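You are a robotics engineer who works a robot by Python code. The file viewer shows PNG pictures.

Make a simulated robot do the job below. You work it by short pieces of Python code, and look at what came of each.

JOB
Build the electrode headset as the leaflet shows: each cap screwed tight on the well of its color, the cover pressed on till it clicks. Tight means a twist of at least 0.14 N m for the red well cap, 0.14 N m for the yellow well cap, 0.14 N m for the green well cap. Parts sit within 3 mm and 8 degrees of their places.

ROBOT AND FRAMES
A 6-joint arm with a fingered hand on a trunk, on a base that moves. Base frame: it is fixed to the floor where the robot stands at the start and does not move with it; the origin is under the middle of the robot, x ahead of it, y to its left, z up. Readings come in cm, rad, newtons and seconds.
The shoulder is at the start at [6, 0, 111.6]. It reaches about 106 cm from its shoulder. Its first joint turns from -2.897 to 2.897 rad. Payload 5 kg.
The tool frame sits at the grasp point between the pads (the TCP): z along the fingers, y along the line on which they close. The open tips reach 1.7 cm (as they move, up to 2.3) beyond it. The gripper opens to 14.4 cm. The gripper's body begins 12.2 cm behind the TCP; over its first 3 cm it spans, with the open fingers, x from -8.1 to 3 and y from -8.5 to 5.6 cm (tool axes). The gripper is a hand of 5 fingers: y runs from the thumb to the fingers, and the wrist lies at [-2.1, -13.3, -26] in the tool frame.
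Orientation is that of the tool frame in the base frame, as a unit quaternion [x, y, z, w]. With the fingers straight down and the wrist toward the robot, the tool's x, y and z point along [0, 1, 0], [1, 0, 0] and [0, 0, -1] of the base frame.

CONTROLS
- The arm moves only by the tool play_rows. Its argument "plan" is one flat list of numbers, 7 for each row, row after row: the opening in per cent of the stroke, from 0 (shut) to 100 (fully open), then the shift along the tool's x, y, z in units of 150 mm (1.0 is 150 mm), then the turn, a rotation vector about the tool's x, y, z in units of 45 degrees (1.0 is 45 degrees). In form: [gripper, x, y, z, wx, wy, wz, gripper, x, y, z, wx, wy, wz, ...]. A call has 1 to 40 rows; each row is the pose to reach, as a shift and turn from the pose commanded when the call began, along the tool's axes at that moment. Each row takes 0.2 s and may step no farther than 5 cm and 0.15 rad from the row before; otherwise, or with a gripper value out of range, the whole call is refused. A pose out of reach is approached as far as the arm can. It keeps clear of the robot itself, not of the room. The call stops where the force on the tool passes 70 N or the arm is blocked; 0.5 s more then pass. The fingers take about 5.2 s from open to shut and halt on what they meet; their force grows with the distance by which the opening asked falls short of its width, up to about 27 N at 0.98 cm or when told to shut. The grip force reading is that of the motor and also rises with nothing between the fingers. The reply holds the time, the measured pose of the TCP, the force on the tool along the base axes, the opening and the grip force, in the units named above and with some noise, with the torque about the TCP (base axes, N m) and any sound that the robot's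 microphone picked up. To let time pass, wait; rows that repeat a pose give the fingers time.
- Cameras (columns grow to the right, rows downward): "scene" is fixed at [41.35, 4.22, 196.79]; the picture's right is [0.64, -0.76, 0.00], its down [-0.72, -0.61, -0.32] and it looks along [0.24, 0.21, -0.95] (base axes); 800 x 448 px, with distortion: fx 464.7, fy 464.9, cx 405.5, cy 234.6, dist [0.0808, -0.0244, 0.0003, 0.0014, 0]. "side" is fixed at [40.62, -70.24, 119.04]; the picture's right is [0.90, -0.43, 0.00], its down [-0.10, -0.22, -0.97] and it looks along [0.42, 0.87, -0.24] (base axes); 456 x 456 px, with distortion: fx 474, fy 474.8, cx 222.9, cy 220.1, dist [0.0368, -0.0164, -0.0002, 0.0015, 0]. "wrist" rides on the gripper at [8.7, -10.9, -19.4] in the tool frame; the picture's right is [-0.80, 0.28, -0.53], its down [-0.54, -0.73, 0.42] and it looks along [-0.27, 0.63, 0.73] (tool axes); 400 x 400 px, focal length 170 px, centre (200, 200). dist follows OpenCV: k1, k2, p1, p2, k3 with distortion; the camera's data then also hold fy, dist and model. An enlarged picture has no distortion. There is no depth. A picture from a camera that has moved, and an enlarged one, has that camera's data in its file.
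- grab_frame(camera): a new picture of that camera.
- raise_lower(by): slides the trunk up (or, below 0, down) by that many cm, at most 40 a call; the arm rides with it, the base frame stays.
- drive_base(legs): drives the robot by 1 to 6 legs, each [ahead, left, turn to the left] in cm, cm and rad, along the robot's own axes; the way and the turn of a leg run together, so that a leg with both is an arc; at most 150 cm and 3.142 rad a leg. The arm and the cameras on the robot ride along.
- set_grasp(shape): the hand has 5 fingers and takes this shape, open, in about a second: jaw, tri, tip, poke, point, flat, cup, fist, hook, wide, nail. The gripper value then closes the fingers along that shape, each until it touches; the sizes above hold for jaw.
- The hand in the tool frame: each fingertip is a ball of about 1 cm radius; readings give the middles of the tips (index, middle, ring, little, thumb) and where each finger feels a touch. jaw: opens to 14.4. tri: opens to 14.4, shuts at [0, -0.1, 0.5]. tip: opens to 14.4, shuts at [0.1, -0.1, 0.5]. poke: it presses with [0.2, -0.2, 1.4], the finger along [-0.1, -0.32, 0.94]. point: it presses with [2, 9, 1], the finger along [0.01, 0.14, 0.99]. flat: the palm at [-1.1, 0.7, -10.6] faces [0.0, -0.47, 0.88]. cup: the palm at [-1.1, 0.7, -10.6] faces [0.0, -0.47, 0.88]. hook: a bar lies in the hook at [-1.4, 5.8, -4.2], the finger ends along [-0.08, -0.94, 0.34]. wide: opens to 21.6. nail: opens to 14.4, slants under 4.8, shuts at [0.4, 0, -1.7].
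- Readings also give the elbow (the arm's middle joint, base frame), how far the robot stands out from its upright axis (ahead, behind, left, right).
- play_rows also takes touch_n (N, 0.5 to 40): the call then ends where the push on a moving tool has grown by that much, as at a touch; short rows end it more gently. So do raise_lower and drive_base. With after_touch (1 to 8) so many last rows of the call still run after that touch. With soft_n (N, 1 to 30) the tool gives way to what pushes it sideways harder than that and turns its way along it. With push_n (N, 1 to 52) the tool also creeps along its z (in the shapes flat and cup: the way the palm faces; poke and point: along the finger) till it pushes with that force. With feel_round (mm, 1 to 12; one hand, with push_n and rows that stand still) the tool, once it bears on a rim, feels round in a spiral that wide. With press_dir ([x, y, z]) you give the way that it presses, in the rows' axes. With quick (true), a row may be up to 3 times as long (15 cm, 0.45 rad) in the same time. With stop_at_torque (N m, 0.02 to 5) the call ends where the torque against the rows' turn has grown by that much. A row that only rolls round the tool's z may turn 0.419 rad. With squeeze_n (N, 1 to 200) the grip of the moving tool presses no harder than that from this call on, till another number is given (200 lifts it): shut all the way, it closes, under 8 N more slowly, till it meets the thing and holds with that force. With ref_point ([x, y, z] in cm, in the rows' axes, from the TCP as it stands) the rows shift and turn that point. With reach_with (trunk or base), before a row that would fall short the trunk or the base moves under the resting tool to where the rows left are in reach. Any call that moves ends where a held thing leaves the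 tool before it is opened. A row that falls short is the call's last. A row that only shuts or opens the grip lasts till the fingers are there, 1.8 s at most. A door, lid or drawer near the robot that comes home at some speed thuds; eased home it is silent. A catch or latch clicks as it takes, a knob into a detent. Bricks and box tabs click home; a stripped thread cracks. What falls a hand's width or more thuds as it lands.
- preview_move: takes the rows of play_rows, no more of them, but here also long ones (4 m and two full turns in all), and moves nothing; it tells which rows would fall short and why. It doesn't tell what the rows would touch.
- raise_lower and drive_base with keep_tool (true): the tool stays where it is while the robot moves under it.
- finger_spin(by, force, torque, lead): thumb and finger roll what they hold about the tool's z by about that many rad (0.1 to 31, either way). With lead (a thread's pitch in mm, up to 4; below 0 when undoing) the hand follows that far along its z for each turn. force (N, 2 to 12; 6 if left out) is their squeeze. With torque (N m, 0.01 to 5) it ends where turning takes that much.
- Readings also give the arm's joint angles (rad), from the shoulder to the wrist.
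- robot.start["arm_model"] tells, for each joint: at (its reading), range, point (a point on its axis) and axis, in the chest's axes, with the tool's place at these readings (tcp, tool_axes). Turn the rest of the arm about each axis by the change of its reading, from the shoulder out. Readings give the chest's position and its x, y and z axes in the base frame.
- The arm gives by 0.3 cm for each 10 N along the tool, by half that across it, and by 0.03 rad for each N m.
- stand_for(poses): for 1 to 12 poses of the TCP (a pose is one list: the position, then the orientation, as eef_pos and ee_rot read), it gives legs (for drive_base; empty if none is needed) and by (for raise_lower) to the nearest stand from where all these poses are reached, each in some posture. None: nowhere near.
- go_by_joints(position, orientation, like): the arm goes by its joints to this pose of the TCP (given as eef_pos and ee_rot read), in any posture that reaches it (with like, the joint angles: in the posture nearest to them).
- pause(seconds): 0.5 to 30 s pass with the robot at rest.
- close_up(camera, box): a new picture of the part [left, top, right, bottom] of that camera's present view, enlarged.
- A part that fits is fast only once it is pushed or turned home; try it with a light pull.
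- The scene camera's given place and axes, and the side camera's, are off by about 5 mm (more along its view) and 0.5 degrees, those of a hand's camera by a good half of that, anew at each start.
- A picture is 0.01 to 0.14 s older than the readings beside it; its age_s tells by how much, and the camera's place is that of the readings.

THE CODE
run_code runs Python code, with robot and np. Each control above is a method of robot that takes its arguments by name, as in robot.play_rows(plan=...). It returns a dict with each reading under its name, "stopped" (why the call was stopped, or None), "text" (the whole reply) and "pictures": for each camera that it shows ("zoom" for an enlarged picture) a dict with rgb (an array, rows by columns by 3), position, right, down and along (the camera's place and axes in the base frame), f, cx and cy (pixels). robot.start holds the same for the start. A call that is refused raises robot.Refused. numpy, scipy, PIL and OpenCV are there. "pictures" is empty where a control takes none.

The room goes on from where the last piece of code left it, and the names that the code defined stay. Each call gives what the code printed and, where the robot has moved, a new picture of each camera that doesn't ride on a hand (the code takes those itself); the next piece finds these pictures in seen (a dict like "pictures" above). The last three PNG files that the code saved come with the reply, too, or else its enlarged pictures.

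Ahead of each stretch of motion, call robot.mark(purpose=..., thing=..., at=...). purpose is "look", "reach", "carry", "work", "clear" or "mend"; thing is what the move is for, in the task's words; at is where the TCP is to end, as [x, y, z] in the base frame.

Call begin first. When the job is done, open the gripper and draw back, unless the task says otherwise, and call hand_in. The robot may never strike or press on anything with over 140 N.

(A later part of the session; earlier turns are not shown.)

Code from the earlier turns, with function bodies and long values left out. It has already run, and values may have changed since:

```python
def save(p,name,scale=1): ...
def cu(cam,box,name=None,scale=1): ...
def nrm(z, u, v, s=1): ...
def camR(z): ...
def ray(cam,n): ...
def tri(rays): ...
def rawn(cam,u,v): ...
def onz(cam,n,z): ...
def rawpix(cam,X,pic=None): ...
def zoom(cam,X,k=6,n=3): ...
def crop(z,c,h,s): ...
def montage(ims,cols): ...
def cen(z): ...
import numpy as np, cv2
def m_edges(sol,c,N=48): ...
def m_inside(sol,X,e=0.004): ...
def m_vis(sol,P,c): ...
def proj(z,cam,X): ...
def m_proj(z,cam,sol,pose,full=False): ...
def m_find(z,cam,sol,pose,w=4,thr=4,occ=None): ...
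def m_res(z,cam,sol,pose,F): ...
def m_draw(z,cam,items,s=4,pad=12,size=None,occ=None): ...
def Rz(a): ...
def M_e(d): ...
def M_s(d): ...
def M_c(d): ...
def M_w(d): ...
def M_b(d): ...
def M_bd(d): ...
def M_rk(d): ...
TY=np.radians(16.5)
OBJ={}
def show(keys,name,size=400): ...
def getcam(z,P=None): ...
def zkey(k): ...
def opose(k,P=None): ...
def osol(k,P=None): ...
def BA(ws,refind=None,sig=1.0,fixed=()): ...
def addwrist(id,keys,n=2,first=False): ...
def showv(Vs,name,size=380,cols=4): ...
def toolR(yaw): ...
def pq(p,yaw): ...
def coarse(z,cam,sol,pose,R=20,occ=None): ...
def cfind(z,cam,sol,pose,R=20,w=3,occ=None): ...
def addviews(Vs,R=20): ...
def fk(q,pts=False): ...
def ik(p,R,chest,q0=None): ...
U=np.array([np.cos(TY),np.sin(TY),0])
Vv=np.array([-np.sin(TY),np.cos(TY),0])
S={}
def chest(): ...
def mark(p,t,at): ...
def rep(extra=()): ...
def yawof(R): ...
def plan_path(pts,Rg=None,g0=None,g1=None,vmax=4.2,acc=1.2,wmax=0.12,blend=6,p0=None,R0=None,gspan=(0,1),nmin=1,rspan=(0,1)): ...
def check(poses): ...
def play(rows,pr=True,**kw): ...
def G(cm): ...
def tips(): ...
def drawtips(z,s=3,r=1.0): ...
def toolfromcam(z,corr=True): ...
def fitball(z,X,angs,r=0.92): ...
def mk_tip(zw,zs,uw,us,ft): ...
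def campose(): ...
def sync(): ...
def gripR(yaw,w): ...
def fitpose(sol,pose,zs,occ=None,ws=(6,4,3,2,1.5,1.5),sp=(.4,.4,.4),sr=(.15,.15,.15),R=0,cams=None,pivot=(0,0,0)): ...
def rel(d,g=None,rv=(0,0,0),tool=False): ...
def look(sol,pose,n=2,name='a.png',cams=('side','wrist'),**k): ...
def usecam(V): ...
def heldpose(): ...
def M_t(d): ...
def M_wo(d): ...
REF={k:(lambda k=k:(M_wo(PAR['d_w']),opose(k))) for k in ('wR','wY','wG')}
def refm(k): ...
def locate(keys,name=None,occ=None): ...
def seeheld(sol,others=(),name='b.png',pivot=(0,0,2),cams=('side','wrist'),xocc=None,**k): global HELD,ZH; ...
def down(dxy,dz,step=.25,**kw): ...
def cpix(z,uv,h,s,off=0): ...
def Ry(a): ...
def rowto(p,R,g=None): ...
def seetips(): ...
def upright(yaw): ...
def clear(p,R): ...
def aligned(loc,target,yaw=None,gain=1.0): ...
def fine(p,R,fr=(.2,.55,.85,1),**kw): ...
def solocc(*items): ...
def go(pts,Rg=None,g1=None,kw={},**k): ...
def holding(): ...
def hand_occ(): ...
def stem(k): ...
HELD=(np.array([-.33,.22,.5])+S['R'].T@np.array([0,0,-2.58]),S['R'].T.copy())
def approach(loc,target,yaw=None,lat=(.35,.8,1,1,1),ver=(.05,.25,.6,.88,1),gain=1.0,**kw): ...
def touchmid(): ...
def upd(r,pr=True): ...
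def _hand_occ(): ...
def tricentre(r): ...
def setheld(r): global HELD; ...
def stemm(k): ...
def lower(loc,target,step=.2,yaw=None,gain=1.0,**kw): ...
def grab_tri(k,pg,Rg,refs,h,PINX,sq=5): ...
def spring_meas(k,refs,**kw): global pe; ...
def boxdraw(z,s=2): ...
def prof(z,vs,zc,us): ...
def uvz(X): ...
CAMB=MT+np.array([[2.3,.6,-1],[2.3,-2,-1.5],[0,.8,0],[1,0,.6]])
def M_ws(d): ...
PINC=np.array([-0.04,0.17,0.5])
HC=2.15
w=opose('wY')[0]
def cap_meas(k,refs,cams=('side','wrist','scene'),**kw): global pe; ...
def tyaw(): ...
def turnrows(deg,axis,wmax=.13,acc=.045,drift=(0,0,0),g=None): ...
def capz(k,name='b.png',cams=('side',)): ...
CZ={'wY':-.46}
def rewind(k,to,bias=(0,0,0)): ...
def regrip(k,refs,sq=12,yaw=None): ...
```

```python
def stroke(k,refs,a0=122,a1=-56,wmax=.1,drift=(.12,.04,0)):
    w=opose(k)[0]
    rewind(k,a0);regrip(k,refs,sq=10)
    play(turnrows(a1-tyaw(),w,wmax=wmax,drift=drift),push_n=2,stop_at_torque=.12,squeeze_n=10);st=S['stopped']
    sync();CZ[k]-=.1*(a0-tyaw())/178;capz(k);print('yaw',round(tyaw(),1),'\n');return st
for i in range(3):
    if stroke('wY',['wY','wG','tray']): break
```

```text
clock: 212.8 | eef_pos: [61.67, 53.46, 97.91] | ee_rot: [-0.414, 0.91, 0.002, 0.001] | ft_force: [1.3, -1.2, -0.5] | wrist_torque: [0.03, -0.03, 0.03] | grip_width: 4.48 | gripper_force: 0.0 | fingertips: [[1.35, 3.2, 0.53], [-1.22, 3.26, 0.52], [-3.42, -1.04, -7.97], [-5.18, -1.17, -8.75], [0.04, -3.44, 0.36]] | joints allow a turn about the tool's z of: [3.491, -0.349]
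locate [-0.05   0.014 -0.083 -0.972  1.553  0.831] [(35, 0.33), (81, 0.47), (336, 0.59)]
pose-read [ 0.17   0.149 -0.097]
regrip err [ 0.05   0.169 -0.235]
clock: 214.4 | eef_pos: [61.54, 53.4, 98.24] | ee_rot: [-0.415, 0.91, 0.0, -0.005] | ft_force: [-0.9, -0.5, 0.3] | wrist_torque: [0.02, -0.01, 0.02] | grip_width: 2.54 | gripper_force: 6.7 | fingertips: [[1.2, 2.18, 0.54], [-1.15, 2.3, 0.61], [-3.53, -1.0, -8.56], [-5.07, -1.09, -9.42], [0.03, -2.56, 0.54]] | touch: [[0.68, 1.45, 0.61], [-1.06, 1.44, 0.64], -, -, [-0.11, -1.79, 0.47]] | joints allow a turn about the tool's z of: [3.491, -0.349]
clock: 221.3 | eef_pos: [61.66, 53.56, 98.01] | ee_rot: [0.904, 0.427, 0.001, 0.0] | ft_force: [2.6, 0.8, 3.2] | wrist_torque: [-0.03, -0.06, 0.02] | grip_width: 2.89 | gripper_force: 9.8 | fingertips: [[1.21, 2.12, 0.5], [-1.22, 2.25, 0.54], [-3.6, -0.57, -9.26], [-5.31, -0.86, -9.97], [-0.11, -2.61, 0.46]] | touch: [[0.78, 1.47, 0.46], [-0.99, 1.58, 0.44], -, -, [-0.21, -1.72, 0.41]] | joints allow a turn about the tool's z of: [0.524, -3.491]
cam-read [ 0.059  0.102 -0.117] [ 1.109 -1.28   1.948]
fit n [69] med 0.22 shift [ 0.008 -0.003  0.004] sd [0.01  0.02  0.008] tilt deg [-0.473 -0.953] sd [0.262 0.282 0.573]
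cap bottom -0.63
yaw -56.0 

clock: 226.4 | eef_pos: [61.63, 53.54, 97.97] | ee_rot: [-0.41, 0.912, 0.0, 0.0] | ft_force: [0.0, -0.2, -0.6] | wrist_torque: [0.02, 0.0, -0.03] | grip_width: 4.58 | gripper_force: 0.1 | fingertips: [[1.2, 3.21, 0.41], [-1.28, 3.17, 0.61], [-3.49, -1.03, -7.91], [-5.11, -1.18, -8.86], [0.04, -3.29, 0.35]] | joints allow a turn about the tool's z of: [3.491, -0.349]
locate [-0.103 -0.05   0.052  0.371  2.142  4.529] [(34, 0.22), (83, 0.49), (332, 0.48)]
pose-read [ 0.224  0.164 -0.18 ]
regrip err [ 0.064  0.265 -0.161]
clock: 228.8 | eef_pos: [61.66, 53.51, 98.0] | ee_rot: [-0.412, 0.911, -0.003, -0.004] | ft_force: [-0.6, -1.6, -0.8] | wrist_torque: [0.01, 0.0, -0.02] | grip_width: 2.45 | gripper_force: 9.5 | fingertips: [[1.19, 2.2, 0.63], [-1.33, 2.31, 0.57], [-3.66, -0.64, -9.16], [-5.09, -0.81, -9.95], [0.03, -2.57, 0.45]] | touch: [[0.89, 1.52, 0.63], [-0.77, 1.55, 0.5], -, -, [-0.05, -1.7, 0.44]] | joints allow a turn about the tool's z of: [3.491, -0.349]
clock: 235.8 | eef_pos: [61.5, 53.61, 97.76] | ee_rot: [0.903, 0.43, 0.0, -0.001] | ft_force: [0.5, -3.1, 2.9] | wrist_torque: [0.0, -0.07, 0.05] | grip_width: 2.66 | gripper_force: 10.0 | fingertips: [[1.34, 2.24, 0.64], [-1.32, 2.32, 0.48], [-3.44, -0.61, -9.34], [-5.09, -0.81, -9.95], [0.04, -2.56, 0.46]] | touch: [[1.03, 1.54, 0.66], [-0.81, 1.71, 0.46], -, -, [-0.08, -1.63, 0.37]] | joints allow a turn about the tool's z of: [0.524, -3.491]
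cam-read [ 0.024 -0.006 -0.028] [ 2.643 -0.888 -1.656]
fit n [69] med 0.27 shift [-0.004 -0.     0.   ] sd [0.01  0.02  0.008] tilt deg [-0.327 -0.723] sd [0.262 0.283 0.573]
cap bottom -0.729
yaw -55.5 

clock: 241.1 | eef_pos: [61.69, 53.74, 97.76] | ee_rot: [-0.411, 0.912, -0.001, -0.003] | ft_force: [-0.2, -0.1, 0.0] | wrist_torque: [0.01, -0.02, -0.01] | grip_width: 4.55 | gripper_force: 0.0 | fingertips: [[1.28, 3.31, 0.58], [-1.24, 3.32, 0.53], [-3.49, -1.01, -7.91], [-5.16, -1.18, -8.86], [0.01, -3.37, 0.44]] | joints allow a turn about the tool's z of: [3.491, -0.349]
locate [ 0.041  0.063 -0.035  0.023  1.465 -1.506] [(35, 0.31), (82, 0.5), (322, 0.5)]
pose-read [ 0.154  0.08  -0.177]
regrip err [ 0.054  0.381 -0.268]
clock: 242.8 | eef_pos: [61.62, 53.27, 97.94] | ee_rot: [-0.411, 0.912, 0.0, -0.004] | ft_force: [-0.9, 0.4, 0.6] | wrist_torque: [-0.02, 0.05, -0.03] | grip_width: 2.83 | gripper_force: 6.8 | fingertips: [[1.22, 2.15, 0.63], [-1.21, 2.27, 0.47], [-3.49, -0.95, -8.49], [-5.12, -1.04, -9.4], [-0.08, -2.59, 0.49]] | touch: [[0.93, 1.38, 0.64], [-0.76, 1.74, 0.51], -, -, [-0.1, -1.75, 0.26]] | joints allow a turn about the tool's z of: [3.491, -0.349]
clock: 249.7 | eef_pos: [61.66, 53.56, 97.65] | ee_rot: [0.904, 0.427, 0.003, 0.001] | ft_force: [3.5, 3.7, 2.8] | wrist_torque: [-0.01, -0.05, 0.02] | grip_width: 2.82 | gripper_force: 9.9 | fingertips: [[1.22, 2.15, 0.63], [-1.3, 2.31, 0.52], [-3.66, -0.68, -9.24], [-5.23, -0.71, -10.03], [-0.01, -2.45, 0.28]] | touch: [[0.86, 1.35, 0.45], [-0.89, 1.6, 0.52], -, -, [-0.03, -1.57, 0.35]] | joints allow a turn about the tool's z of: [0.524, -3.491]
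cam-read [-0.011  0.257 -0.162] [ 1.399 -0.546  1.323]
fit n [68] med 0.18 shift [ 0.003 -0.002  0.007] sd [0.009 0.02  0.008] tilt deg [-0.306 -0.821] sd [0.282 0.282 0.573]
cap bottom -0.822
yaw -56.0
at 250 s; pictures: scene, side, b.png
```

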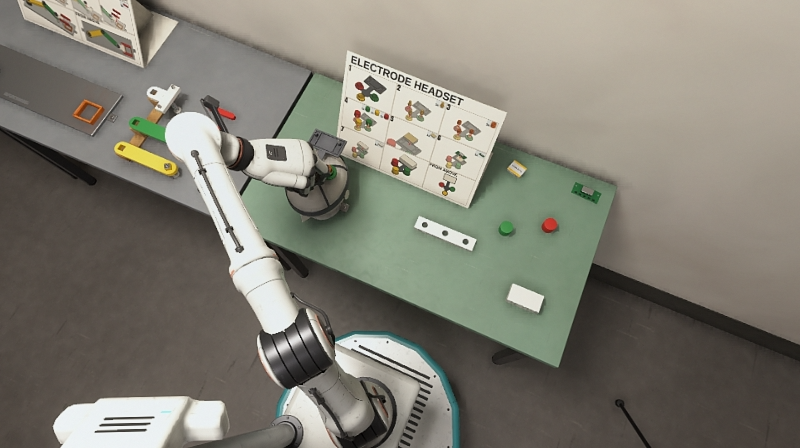

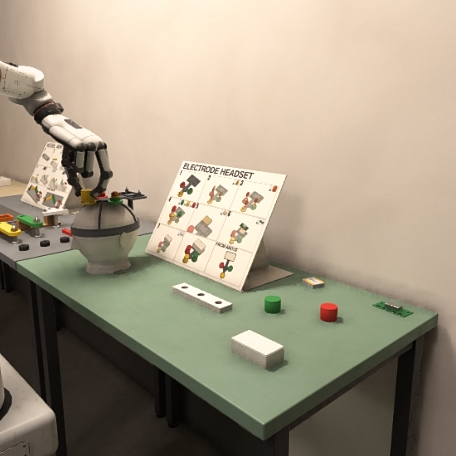

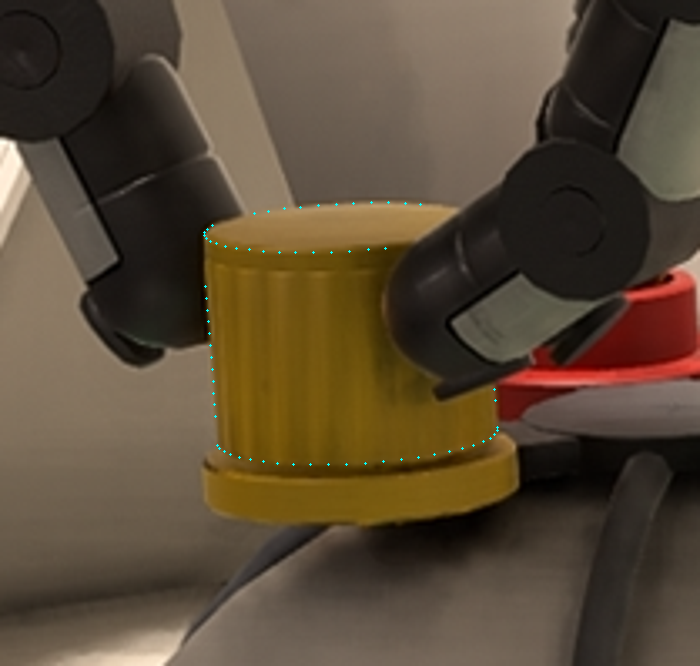

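```python
for i in range(2):
    if stroke('wY',['wY','wG','tray'],wmax=.085,drift=(.16,.06,0)): break
```

```text
clock: 255.9 | eef_pos: [61.55, 53.51, 97.43] | ee_rot: [-0.411, 0.912, -0.001, -0.002] | ft_force: [-0.3, 0.0, 0.2] | wrist_torque: [-0.02, -0.01, 0.01] | grip_width: 4.57 | gripper_force: 0.1 | fingertips: [[1.28, 3.24, 0.6], [-1.35, 3.33, 0.55], [-3.53, -0.99, -7.89], [-5.13, -1.2, -8.8], [0.02, -3.41, 0.39]] | joints allow a turn about the tool's z of: [3.491, -0.349]
locate [ 0.02   0.087 -0.051  0.126  0.995 -0.667] [(34, 0.26), (73, 0.44), (328, 0.48)]
pose-read [ 0.199  0.138 -0.057]
regrip err [-0.041  0.209 -0.386]
clock: 257.8 | eef_pos: [61.41, 53.46, 97.85] | ee_rot: [-0.411, 0.912, 0.003, -0.002] | ft_force: [-1.0, 0.8, 0.1] | wrist_torque: [-0.01, 0.01, -0.01] | grip_width: 2.68 | gripper_force: 7.6 | fingertips: [[1.31, 2.08, 0.55], [-1.23, 2.21, 0.57], [-3.43, -0.97, -8.57], [-5.12, -1.06, -9.53], [0.03, -2.62, 0.44]] | touch: [[0.93, 1.38, 0.56], [-0.82, 1.52, 0.49], -, -, [-0.01, -1.7, 0.29]] | joints allow a turn about the tool's z of: [3.491, -0.349]
clock: 265.8 | eef_pos: [61.77, 53.58, 97.79] | ee_rot: [0.905, 0.425, 0.001, 0.0] | ft_force: [2.9, -1.9, 2.9] | wrist_torque: [-0.05, 0.02, 0.02] | grip_width: 2.47 | gripper_force: 10.0 | fingertips: [[1.23, 2.04, 0.64], [-1.34, 2.2, 0.51], [-3.53, -0.74, -9.3], [-5.17, -0.79, -10.05], [-0.07, -2.46, 0.34]] | touch: [[0.89, 1.41, 0.54], [-0.86, 1.49, 0.57], -, -, [-0.07, -1.65, 0.37]] | joints allow a turn about the tool's z of: [0.524, -3.491]
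cam-read [-0.039  0.174 -0.108] [1.124 1.078 2.4  ]
fit n [65] med 0.23 shift [ 0.011 -0.003 -0.001] sd [0.01  0.02  0.009] tilt deg [-0.522 -0.655] sd [0.279 0.279 0.573]
cap bottom -0.923
yaw -56.3 

clock: 270.9 | eef_pos: [61.66, 53.69, 97.5] | ee_rot: [-0.414, 0.91, 0.004, 0.0] | ft_force: [0.3, -0.5, 0.3] | wrist_torque: [0.02, 0.0, 0.0] | grip_width: 4.51 | gripper_force: 0.1 | fingertips: [[1.33, 3.21, 0.61], [-1.26, 3.35, 0.63], [-3.49, -1.02, -7.89], [-5.12, -1.18, -8.77], [-0.03, -3.4, 0.42]] | joints allow a turn about the tool's z of: [3.491, -0.349]
locate [-0.083  0.122  0.071 -0.519  0.236  2.325] [(35, 0.28), (83, 0.38), (331, 0.59)]
pose-read [ 0.198  0.024 -0.107]
regrip err [ 0.068  0.274 -0.265]
clock: 272.6 | eef_pos: [61.45, 53.31, 97.87] | ee_rot: [-0.413, 0.911, -0.001, -0.002] | ft_force: [0.0, 0.7, -0.3] | wrist_torque: [0.01, -0.01, 0.0] | grip_width: 2.46 | gripper_force: 10.2 | fingertips: [[1.27, 1.99, 0.53], [-1.27, 2.2, 0.62], [-3.57, -1.01, -8.6], [-5.14, -1.05, -9.33], [0.01, -2.6, 0.43]] | touch: [[0.94, 1.33, 0.65], [-0.93, 1.52, 0.52], -, -, [0.1, -1.7, 0.43]] | joints allow a turn about the tool's z of: [3.491, -0.349]
clock: 275.0 | eef_pos: [61.45, 53.42, 97.81] | ee_rot: [-0.114, 0.993, -0.003, -0.002] | ft_force: [-1.0, 0.6, -0.4] | wrist_torque: [0.02, -0.02, 0.21] | grip_width: 2.37 | gripper_force: 10.1 | fingertips: [[1.27, 1.99, 0.53], [-1.33, 2.38, 0.56], [-3.6, -0.6, -9.31], [-5.3, -0.8, -10.03], [-0.18, -2.65, 0.37]] | touch: [[0.83, 1.38, 0.55], [-0.97, 1.59, 0.58], -, -, [-0.05, -1.74, 0.44]] | joints allow a turn about the tool's z of: [2.967, -1.047] | stopped in row 9: the torque grew by the amount asked; the commanded pose is now the measured one
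cam-read [ 0.147 -0.067 -0.118] [1.329 0.376 2.264]
fit n [59] med 0.4 shift [-0.    -0.001 -0.   ] sd [0.011 0.02  0.011] tilt deg [-0.266 -0.619] sd [0.364 0.312 0.573]
cap bottom -0.943
yaw 86.5
at 275 s; pictures: scene, side, b.png
```

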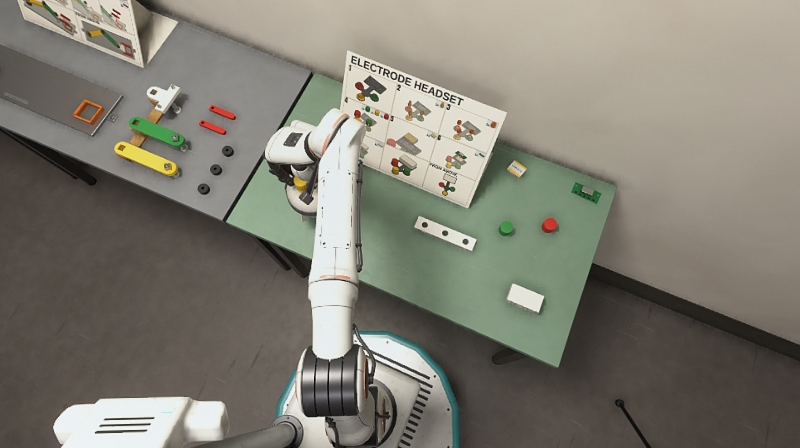

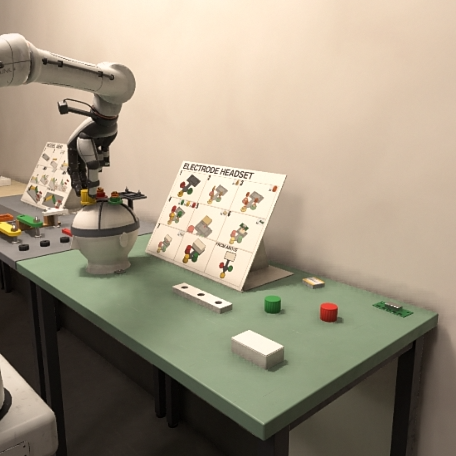

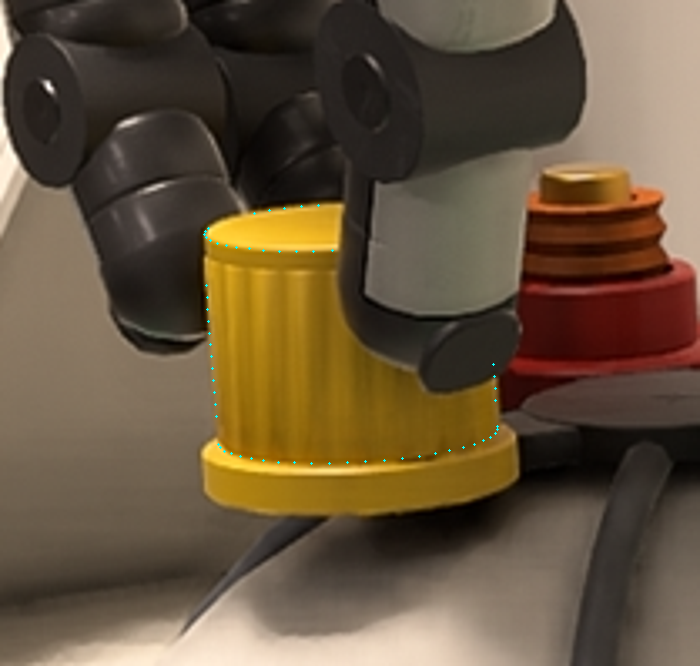

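```python
upd(robot.pause(seconds=.5),'full');
```

```text
clock: 275.5
eef_pos: [61.46, 53.42, 97.81]
ee_rot: [-0.116, 0.993, -0.004, -0.003]
ft_force: [-1.4, 1.5, 0.2]
mean force: [-1.62, 1.2, -0.03]
wrist_torque: [0.03, -0.04, 0.17]
grip_width: 2.38
gripper_force: 10.1
shape: tri
fingertips: [[1.27, 1.99, 0.53], [-1.33, 2.38, 0.56], [-3.6, -0.6, -9.31], [-5.3, -0.8, -10.03], [-0.06, -2.62, 0.39]]
touch: [[0.8, 1.42, 0.62], [-1.0, 1.58, 0.68], -, -, [0.04, -1.61, 0.36]]
joint angles: [-0.435, 0.079, 0.0, 1.578, 0.187, 1.442, -1.625]
elbow: [35.52, 13.68, 123.72]
trunk travel left (down, up): [-29.5, 29.5]
robot x, y, heading: [24.91, 7.65, 0.291]
stands out: [57.1, 31.9, 41.4, 31.9]
chest position: [25.12, 7.52, 88.64]
chest axes: [[0.9583, 0.2858, -0.0006], [-0.2858, 0.9583, -0.0012], [0.0003, 0.0013, 1.0]]
at 275 s; pictures: scene, side
```

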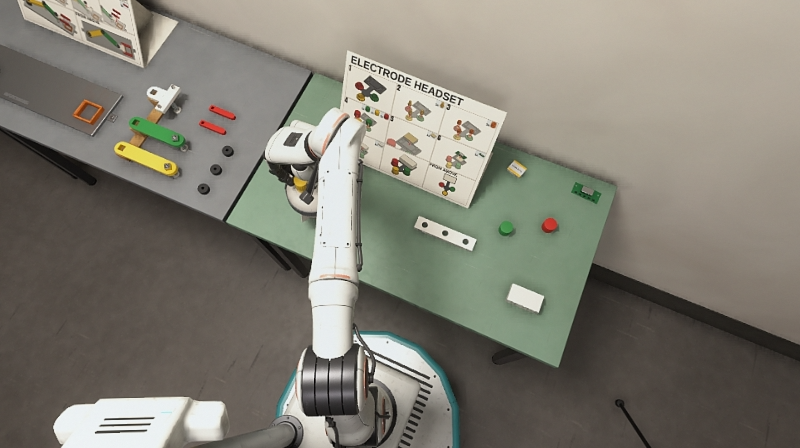

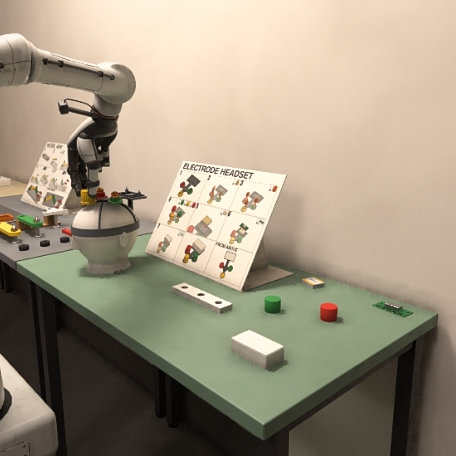

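```python
def nudge(deg,n=3):
    return play([[0,0,0,0,0,0,deg/45*min(1,(i+1)/n)] for i in range(n)],squeeze_n=12,stop_at_torque=.08)
nudge(3);
```

```text
clock: 276.3 | eef_pos: [61.47, 53.42, 97.77] | ee_rot: [-0.091, 0.996, -0.002, -0.001] | ft_force: [1.1, 1.5, -0.7] | wrist_torque: [-0.04, 0.01, 0.2] | grip_width: 2.51 | gripper_force: 12.2 | fingertips: [[1.35, 1.98, 0.53], [-1.18, 2.3, 0.57], [-3.6, -0.6, -9.31], [-5.3, -0.8, -10.03], [-0.14, -2.44, 0.34]] | touch: [[0.78, 1.41, 0.48], [-1.11, 1.63, 0.56], -, -, [0.05, -1.68, 0.36]] | joints allow a turn about the tool's z of: [2.793, -1.047]
at 276 s; pictures: scene, side
```

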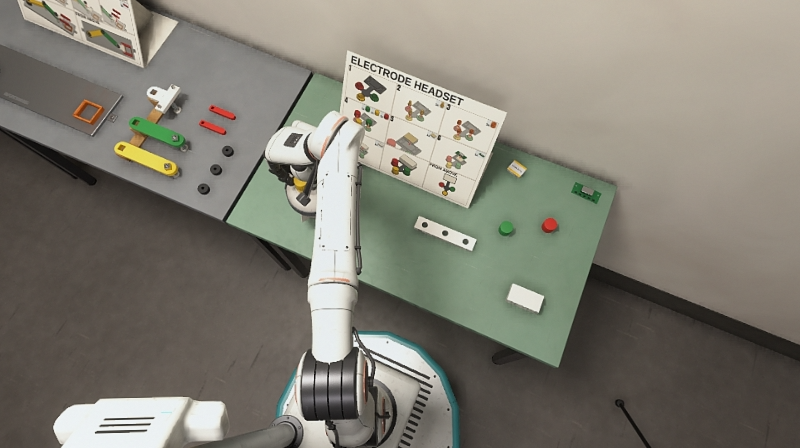

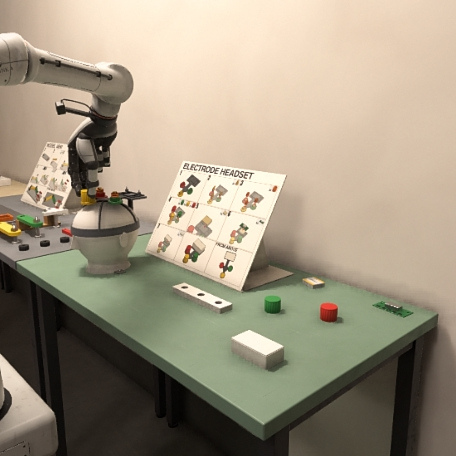

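```python
import inspect
print(REF.keys())
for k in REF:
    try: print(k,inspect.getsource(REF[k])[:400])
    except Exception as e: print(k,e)
print(OBJ)
for k in ['capY','wY','tray','bt','bd','cov']: print(k,osol(k),opose(k)[0])
print(refm('wY'))
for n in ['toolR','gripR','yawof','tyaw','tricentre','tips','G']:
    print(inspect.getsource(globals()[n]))
print(S['text'])
```

```text
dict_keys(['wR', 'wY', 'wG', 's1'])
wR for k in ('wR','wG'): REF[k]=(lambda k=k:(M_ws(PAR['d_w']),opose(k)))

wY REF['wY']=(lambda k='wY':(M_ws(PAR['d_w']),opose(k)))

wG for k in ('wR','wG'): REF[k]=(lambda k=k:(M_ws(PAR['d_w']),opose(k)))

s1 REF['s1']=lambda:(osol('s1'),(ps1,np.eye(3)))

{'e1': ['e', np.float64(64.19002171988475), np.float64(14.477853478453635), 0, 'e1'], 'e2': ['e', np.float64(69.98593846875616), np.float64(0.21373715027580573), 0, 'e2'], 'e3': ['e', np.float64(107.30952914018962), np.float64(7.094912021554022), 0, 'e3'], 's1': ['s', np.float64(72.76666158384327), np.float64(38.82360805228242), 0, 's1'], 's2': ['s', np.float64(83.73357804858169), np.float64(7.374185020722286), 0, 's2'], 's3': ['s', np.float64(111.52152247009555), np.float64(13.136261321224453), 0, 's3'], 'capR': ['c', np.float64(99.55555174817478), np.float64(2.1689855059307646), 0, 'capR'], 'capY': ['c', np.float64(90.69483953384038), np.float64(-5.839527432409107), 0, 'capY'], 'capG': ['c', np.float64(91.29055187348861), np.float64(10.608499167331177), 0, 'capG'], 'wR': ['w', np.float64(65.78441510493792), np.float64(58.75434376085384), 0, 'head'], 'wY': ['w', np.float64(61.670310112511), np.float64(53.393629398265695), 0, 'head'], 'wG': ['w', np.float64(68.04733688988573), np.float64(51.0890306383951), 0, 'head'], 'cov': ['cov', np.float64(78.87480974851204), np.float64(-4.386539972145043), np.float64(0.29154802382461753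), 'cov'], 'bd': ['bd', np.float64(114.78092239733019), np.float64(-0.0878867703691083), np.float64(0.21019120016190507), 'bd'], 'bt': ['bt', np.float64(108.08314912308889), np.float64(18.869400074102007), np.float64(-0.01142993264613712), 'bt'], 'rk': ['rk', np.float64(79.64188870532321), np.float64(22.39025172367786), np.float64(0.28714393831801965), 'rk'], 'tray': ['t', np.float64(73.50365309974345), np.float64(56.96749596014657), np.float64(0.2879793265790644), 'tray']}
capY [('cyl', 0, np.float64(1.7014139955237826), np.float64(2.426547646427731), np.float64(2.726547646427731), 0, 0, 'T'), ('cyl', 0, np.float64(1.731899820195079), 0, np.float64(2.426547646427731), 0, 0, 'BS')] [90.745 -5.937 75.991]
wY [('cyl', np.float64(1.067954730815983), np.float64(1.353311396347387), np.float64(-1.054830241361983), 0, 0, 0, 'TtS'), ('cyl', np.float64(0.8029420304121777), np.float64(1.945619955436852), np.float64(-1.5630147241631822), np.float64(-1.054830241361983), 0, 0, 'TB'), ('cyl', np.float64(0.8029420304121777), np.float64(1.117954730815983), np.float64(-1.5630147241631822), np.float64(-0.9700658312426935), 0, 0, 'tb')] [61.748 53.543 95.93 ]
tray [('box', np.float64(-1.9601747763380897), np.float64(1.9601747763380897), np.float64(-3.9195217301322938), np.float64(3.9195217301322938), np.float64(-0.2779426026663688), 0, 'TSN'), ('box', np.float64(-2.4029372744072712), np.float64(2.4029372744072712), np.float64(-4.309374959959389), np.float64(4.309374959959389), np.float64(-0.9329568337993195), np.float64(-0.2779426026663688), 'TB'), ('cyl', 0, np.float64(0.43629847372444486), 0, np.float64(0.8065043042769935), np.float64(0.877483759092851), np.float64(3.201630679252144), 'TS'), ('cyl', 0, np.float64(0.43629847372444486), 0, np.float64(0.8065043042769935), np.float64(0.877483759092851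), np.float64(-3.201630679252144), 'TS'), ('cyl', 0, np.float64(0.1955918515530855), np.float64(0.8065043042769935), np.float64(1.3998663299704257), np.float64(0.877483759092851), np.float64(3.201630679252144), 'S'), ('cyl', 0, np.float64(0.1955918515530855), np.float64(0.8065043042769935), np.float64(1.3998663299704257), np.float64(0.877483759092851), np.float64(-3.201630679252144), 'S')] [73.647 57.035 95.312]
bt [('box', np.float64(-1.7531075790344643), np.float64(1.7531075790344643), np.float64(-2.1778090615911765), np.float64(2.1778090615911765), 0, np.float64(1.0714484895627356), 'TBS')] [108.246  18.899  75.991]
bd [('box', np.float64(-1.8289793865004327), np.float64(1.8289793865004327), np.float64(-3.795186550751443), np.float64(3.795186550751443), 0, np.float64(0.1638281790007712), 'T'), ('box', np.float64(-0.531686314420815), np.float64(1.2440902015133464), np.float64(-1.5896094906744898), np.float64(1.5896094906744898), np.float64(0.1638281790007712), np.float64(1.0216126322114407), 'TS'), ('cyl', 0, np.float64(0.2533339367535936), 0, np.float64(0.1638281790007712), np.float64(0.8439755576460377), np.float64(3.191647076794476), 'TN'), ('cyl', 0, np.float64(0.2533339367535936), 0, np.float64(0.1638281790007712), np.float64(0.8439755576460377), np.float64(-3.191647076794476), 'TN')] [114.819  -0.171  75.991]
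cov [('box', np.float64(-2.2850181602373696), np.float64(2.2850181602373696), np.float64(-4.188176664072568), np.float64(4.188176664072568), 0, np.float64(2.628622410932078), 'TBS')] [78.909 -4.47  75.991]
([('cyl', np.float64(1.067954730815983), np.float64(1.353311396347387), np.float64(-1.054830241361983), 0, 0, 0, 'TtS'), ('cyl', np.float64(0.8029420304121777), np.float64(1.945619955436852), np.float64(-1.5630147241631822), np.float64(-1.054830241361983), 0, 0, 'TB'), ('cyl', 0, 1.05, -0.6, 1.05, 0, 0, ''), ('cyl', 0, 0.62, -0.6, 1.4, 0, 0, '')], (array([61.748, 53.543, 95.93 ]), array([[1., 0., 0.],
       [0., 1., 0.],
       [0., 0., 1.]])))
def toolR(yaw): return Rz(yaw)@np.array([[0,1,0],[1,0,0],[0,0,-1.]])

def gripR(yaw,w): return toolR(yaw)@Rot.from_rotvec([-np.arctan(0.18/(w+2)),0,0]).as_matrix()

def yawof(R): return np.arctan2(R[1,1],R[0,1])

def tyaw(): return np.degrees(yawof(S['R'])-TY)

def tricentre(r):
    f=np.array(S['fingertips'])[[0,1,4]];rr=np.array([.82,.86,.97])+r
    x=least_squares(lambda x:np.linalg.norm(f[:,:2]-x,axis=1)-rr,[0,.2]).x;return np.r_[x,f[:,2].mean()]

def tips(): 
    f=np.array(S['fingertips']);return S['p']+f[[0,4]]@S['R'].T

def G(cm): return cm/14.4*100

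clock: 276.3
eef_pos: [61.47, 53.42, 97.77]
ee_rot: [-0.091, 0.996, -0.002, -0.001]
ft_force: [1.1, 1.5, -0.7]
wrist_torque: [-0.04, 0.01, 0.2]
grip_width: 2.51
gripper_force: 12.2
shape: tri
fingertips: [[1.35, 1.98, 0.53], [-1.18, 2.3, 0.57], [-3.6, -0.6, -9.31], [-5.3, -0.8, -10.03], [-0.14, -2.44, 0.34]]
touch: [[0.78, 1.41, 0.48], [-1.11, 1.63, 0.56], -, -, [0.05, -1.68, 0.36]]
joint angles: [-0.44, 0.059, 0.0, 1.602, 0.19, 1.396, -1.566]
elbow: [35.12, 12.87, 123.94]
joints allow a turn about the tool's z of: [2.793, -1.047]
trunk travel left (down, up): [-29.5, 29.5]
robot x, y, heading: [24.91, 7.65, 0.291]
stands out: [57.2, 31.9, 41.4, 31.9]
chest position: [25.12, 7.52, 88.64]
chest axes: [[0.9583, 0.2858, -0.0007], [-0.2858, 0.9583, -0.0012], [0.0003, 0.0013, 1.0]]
at 276 s; pictures: none, as the robot has not moved
```

```python
from PIL import Image
a=robot.grab_frame(camera='scene')['pictures']['scene'];b=robot.grab_frame(camera='side')['pictures']['side'];c=robot.grab_frame(camera='wrist')['pictures']['wrist']
Image.fromarray(a['rgb']).resize((1600,896),Image.LANCZOS).save('a.png')
z=zoom('side',opose('wY')[0]+[2,2,1],k=4)
Image.fromarray(z['rgb']).save('b.png')
print(CAMB, PINC, HC, CZ)
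```

```text
[[ 11.  -10.3 -20.4]
 [ 11.  -12.9 -20.9]
 [  8.7 -10.1 -19.4]
 [  9.7 -10.9 -18.8]] [-0.04  0.17  0.5 ] 2.15 {'wY': np.float64(-0.9433956284898528)}
at 276 s; pictures: a.png, b.png
```

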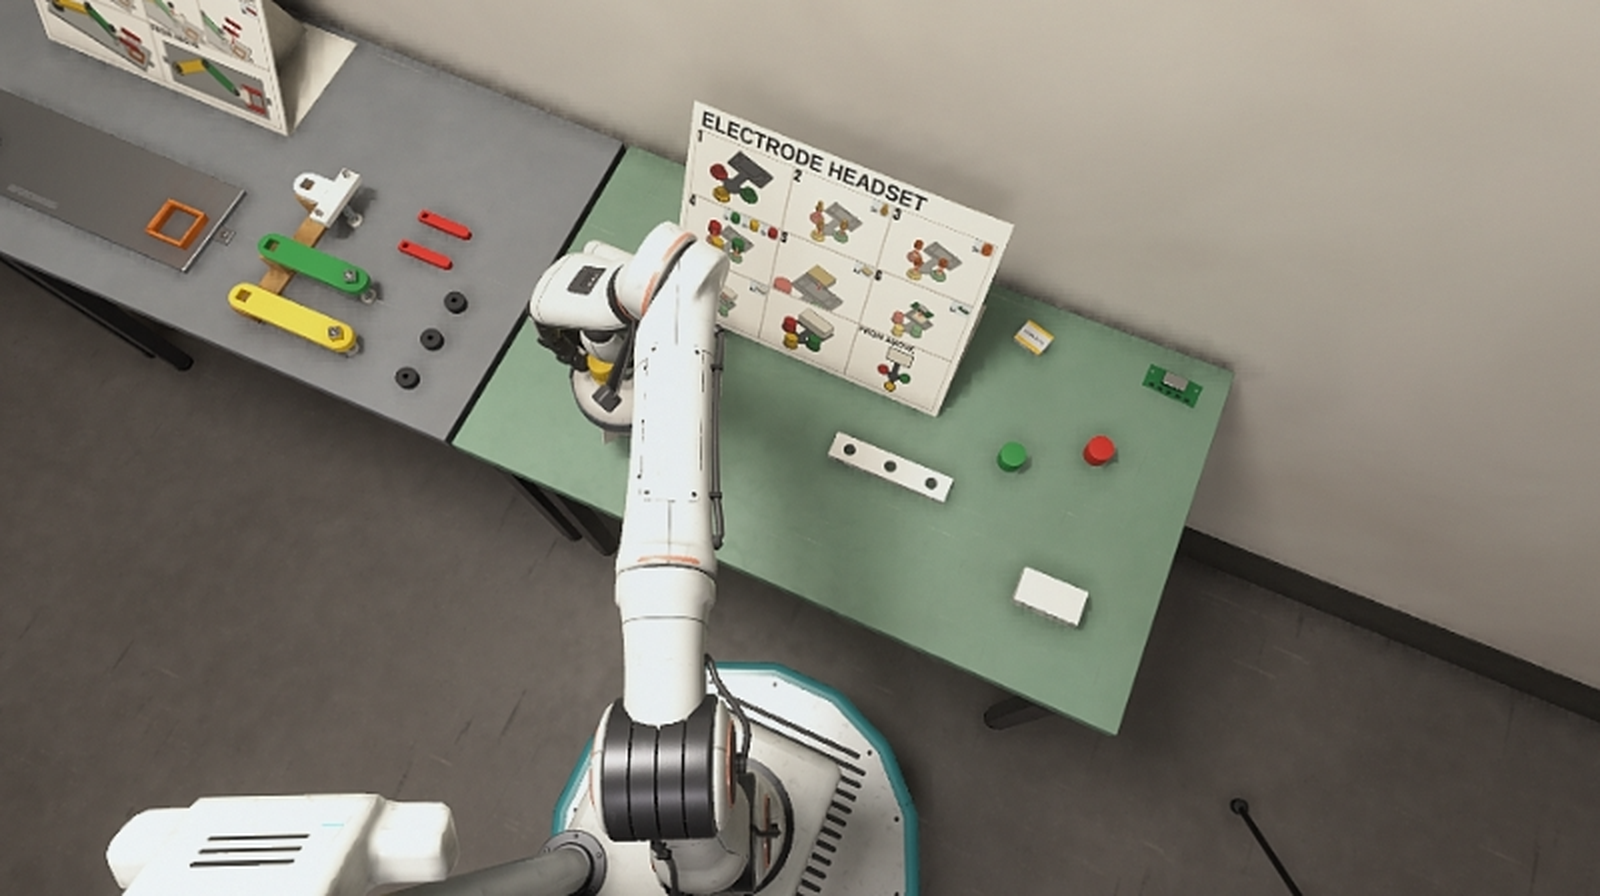

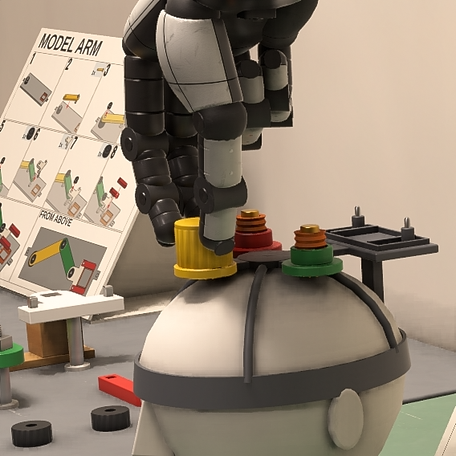

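```python
def M_wc(k):
    z=CZ[k]
    return [('cyl',.8,1.9456,-1.563,-1.0548,0,0,'TB'),('cyl',0,1.7014,z+2.4265,z+2.7265,0,0,'T'),('cyl',0,1.7319,z,z+2.4265,0,0,'S')]
REF['wY']=(lambda k='wY':(M_wc(k),opose(k)))
Rg=toolR(TY-np.radians(10));pg=opose('capR')[0]+[0,0,HC]-Rg@PINC
p0=S['p'].copy()
pts=[p0+[0,0,8],p0-20*Vv+6*U+[0,0,7],pg+[0,0,11],pg+[0,0,2.6]]
rows,poses=plan_path(pts,Rg,g0=G(4.5),g1=G(4.5),rspan=(.08,.88),blend=5)
print(check(poses))
for p,R in poses: print(uvz(p),round(np.degrees(yawof(R)-TY)))
```

```text
rows 23 err 0.0 qmin [-0.441 -0.08   1.44   0.027  0.663 -1.56 ] qmax [ 0.48   0.4    1.665  0.18   1.576 -0.641] step 0.11
0.00023015333602099632
[[74.111 33.762 98.573]] 84
[[ 74.111  33.762 100.523]] 84
[[ 74.211  33.429 103.573]] 84
[[ 75.156  30.278 105.501]] 79
[[ 76.308  26.438 105.404]] 73
[[ 77.46   22.597 105.212]] 67
[[ 78.612  18.757 105.02 ]] 61
[[ 79.817  14.951 104.618]] 55
[[ 81.126  11.261 103.749]] 49
[[ 82.513   7.715 102.481]] 43
[[ 83.911   4.195 101.149]] 38
[[85.309  0.676 99.817]] 32
[[86.707 -2.843 98.485]] 26
[[88.106 -6.362 97.153]] 20
[[89.504 -9.881 95.821]] 14
[[ 90.902 -13.4    94.489]] 8
[[ 92.3   -16.919  93.156]] 2
[[ 93.698 -20.439  91.824]] -4
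[[ 95.053 -23.85   90.232]] -10
[[ 95.912 -26.011  87.071]] -10
[[ 95.99  -26.207  83.993]] -10
[[ 95.99  -26.207  82.044]] -10
[[ 95.99  -26.207  81.241]] -10
at 276 s; pictures: none, as the robot has not moved
```

```python
mark('clear','yellow well cap',p0+[0,0,8])
play([rel([0,0,0],G(4.5))])
capz('wY')
mark('reach','red well cap',pg)
go(pts,Rg,G(4.5),rspan=(.08,.88),blend=5)
locate(['capR','capG','bd','bt'],'a.png')
print(S['R'].T@(opose('capR')[0]+[0,0,HC]-S['p']))
```

```text
clock: 278.0 | eef_pos: [61.47, 53.39, 97.81] | ee_rot: [-0.089, 0.996, -0.001, -0.002] | ft_force: [-0.3, 0.2, 0.3] | mean force: [0.15, 0.68, 0.19] | wrist_torque: [0.0, 0.01, 0.01] | grip_width: 4.48 | gripper_force: 0.1 | fingertips: [[1.22, 3.37, 0.55], [-1.2, 3.23, 0.55], [-3.52, -1.11, -8.01], [-5.13, -1.22, -8.78], [0.1, -3.46, 0.44]] | joints allow a turn about the tool's z of: [2.793, -1.047]
fit n [58] med 0.34 shift [-0.006 -0.     0.   ] sd [0.011 0.02  0.01 ] tilt deg [-0.148 -0.846] sd [0.356 0.31  0.573]
cap bottom -0.943
rows 23 err 0.0 qmin [-0.44  -0.08   1.442  0.027  0.663 -1.557] qmax [ 0.48   0.4    1.665  0.183  1.574 -0.641] step 0.11
clock: 283.8 | eef_pos: [99.43, 1.81, 81.41] | ee_rot: [0.666, 0.746, -0.002, -0.002] | ft_force: [-0.2, -0.5, 0.2] | wrist_torque: [0.01, -0.03, -0.01] | grip_width: 4.48 | gripper_force: 0.1 | fingertips: [[1.22, 3.37, 0.55], [-1.17, 3.29, 0.51], [-3.48, -0.96, -7.95], [-5.13, -1.22, -8.78], [0.1, -3.46, 0.44]] | joints allow a turn about the tool's z of: [2.094, -1.396]
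locate [ 0.087  0.165 -0.083 -0.01   0.463 -0.509] [(80, 0.42), (85, 0.66), (31, 0.84), (139, 0.12)]
pose-read [-0.121 -0.012 -0.155]
[0.281 0.4   3.111]
at 284 s; pictures: scene, side, b.png, a.png
```

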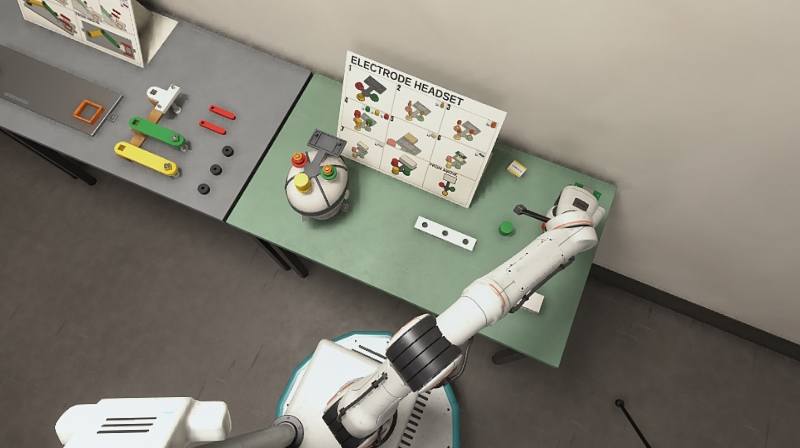

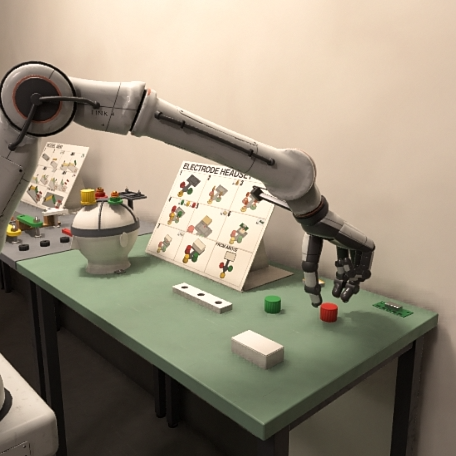

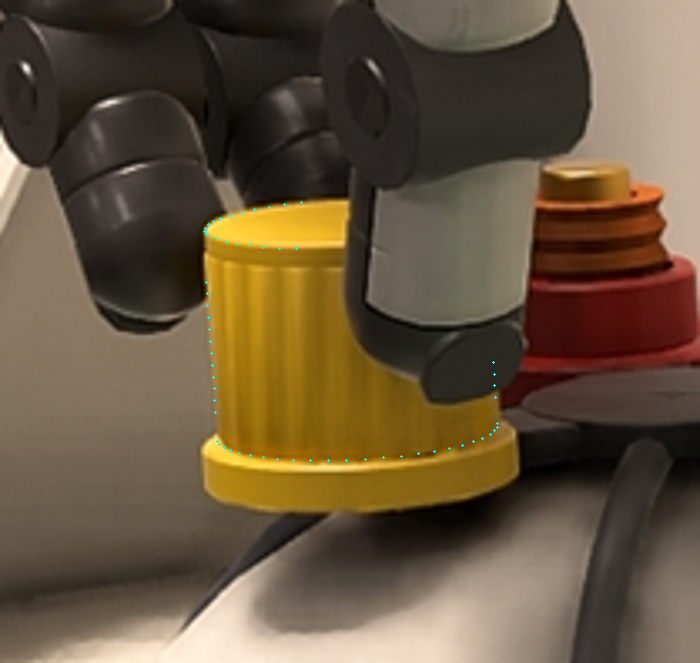

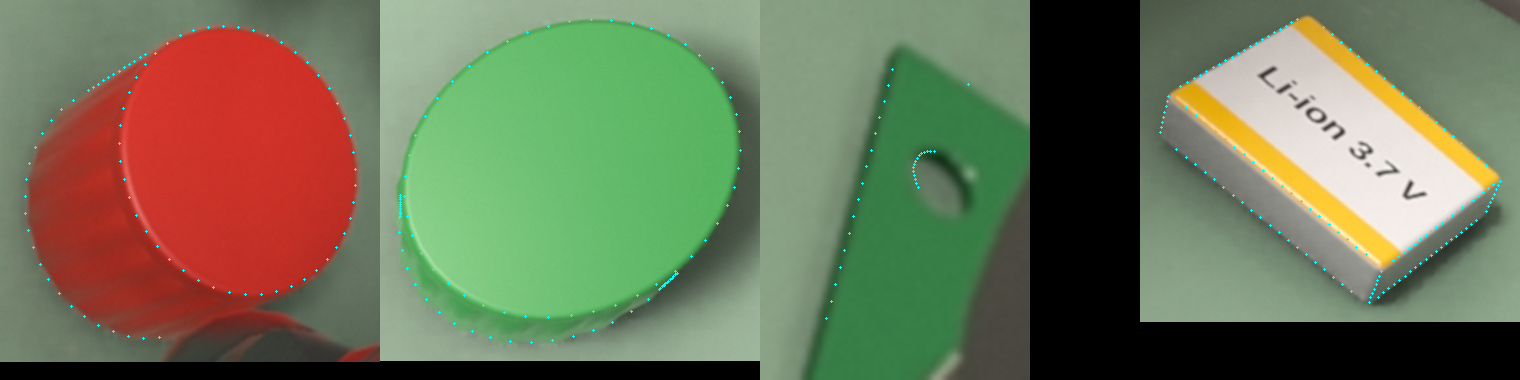

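```python
grab_tri('capR',pg,Rg,['capR','capG','bt'],HC,PINC,sq=9)
setheld(1.7)
```

```text
clock: 285.3 | eef_pos: [99.45, 2.3, 78.73] | ee_rot: [0.666, 0.746, 0.001, 0.003] | ft_force: [0.4, -0.3, 0.4] | wrist_torque: [0.0, -0.03, 0.01] | grip_width: 4.48 | gripper_force: 0.1 | fingertips: [[1.22, 3.37, 0.55], [-1.17, 3.29, 0.51], [-3.48, -0.96, -7.95], [-5.13, -1.22, -8.78], [0.1, -3.46, 0.44]] | joints allow a turn about the tool's z of: [0.0, -1.571]
locate [-0.05   0.132 -0.064  1.704 -2.082  2.671] [(79, 0.31), (85, 0.74), (141, 0.16)]
pose-read [ 0.066 -0.107 -0.176]
[-0.093  0.126  0.413] [2.021 2.113]
clock: 287.0 | eef_pos: [99.46, 2.31, 78.74] | ee_rot: [0.667, 0.745, 0.001, 0.003] | ft_force: [0.2, -0.3, 0.6] | mean force: [0.2, 0.06, 0.27] | wrist_torque: [-0.02, -0.01, 0.0] | grip_width: 2.5 | gripper_force: 7.0 | fingertips: [[1.24, 2.04, 0.66], [-1.35, 2.15, 0.62], [-3.47, -1.07, -8.6], [-5.14, -1.1, -9.5], [0.1, -2.7, 0.34]] | touch: [[0.81, 1.3, 0.47], [-0.95, 1.44, 0.56], -, -, [0.12, -1.76, 0.39]] | joints allow a turn about the tool's z of: [0.0, -1.571]
cam-read [ 0.215 -0.137 -0.128] [ 3.48  -1.46  -1.982]
centre [-0.114 -0.069  0.54 ] 2.126312218714233
at 287 s; pictures: scene, side, 1222_zoom.png, 1224_zoom.png, 1226_zoom.png
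```

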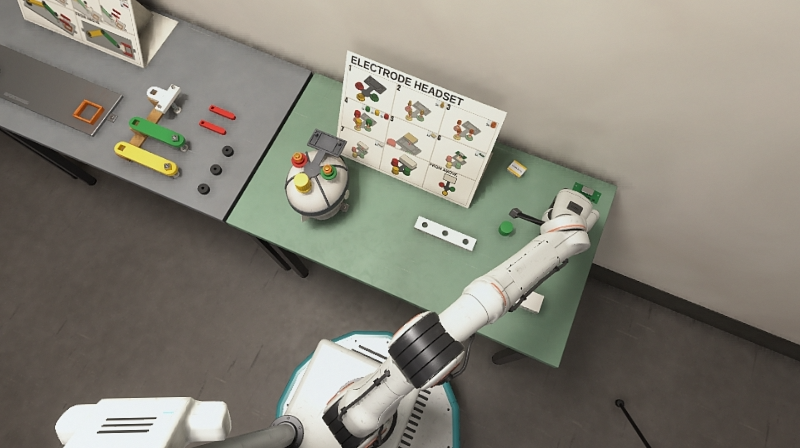

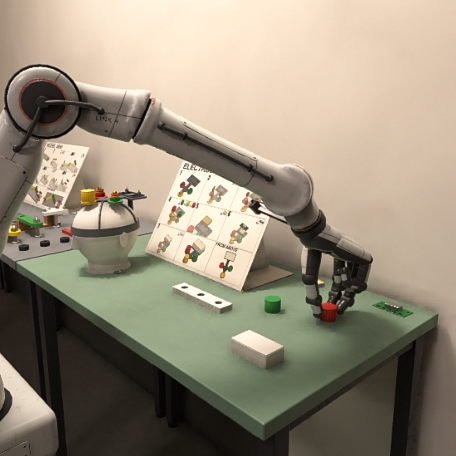

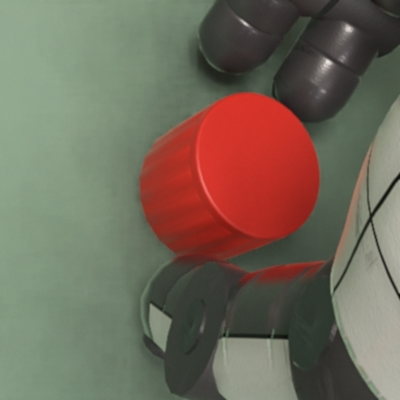

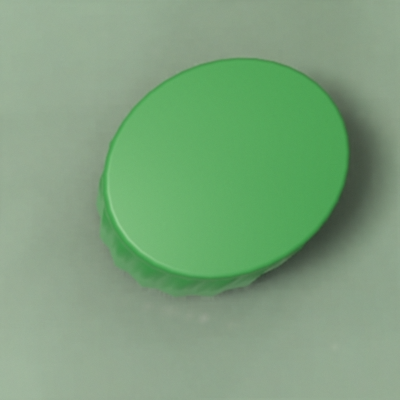

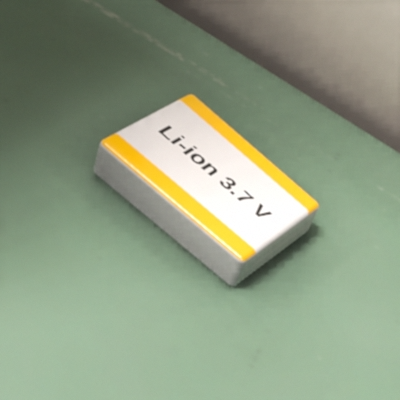

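```python
k='wR';w=opose(k)[0]
Ri=upright(TY+np.radians(115));pi_=w+[0,0,1.6]-Ri@HELD[0]
p0=S['p'].copy()
pts=[p0+[0,0,10],pi_-24*Vv+3*U+[0,0,4],pi_+[0,0,4.5],pi_]
rows,poses=plan_path(pts,Ri,rspan=(.1,.9),blend=5)
print(check(poses))
for p,R in poses[-12:]: print(uvz(p+R@HELD[0]),round(np.degrees(yawof(R)-TY)))
print(uvz(w),uvz(opose('wG')[0]),uvz(opose('tray')[0]))
```

```text
rows 26 err 0.0 qmin [-0.447  0.111  0.784 -0.127  0.614 -2.272] qmax [ 0.475  0.546  1.595  0.211  2.222 -0.676] step 0.16
9.689362867466549e-11
[[84.684  8.246 99.413]] 66
[[ 83.693  11.452 100.544]] 73
[[ 82.899  14.823 101.293]] 80
[[ 82.33   18.307 101.62 ]] 87
[[ 81.896  21.83  101.699]] 93
[[ 81.463  25.354 101.772]] 100
[[ 81.029  28.879 101.845]] 107
[[ 80.593  32.404 101.918]] 114
[[ 80.157  35.895 101.656]] 115
[[79.923 37.767 99.955]] 115
[[79.921 37.786 98.238]] 115
[[79.921 37.786 97.53 ]] 115
[[79.921 37.786 95.93 ]] [[79.9   29.788 95.93 ]] [[86.813 33.77  95.312]]
at 287 s; pictures: none, as the robot has not moved
```

```python
mark('carry','red well cap',w+[0,0,-.34]-Ri@HELD[0])
go(pts,Ri,rspan=(.1,.9),blend=5)
pic=robot.grab_frame(camera='wrist')['pictures']['wrist'];Image.fromarray(pic['rgb']).resize((800,800),Image.LANCZOS).save('c.png')
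occ=(lambda W,c,a=hand_occ(),b=solocc(([('cyl',0,1.85,-.05,2.8,0,0,'')],heldpose())):a(W,c)|b(W,c))
locate(['wY','wG','tray'],'a.png',occ=occ)
pe=seeheld(osol('capY'),[refm(k)],R=8,pivot=(0,0,2),sr=(.02,.02,.02),xocc=solocc(refm('wY'),refm('wG')));print(pe[0]-w)
```

```text
rows 26 err 0.0 qmin [-0.447  0.111  0.784 -0.127  0.614 -2.272] qmax [ 0.475  0.546  1.595  0.211  2.222 -0.676] step 0.16
clock: 293.3 | eef_pos: [65.52, 58.79, 100.47] | ee_rot: [-0.354, 0.935, 0.004, 0.001] | ft_force: [0.1, 0.7, 0.0] | wrist_torque: [0.02, 0.02, -0.01] | grip_width: 2.37 | gripper_force: 8.8 | fingertips: [[1.24, 2.04, 0.66], [-1.16, 2.11, 0.64], [-3.66, -0.66, -9.33], [-5.26, -0.83, -10.03], [0.01, -2.71, 0.46]] | touch: [[0.8, 1.25, 0.48], [-0.92, 1.42, 0.64], -, -, [0.1, -1.75, 0.41]] | joints allow a turn about the tool's z of: [3.142, -0.349]
locate [ 0.043  0.081  0.036  0.345 -0.461 -0.561] [(121, 0.25), (150, 0.33), (284, 0.77)]
pose-read [ 0.169  0.09  -0.29 ]
fit n [68, 63] med 0.29 shift [-0.055 -0.005  0.139] sd [0.006 0.01  0.007] tilt deg [0.607 0.315] sd [0.232 0.235 1.146]
HELD pivot [-0.07  -0.036  0.527]
[-0.153 -0.037  1.723]
at 293 s; pictures: scene, side, c.png, a.png, b.png
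```

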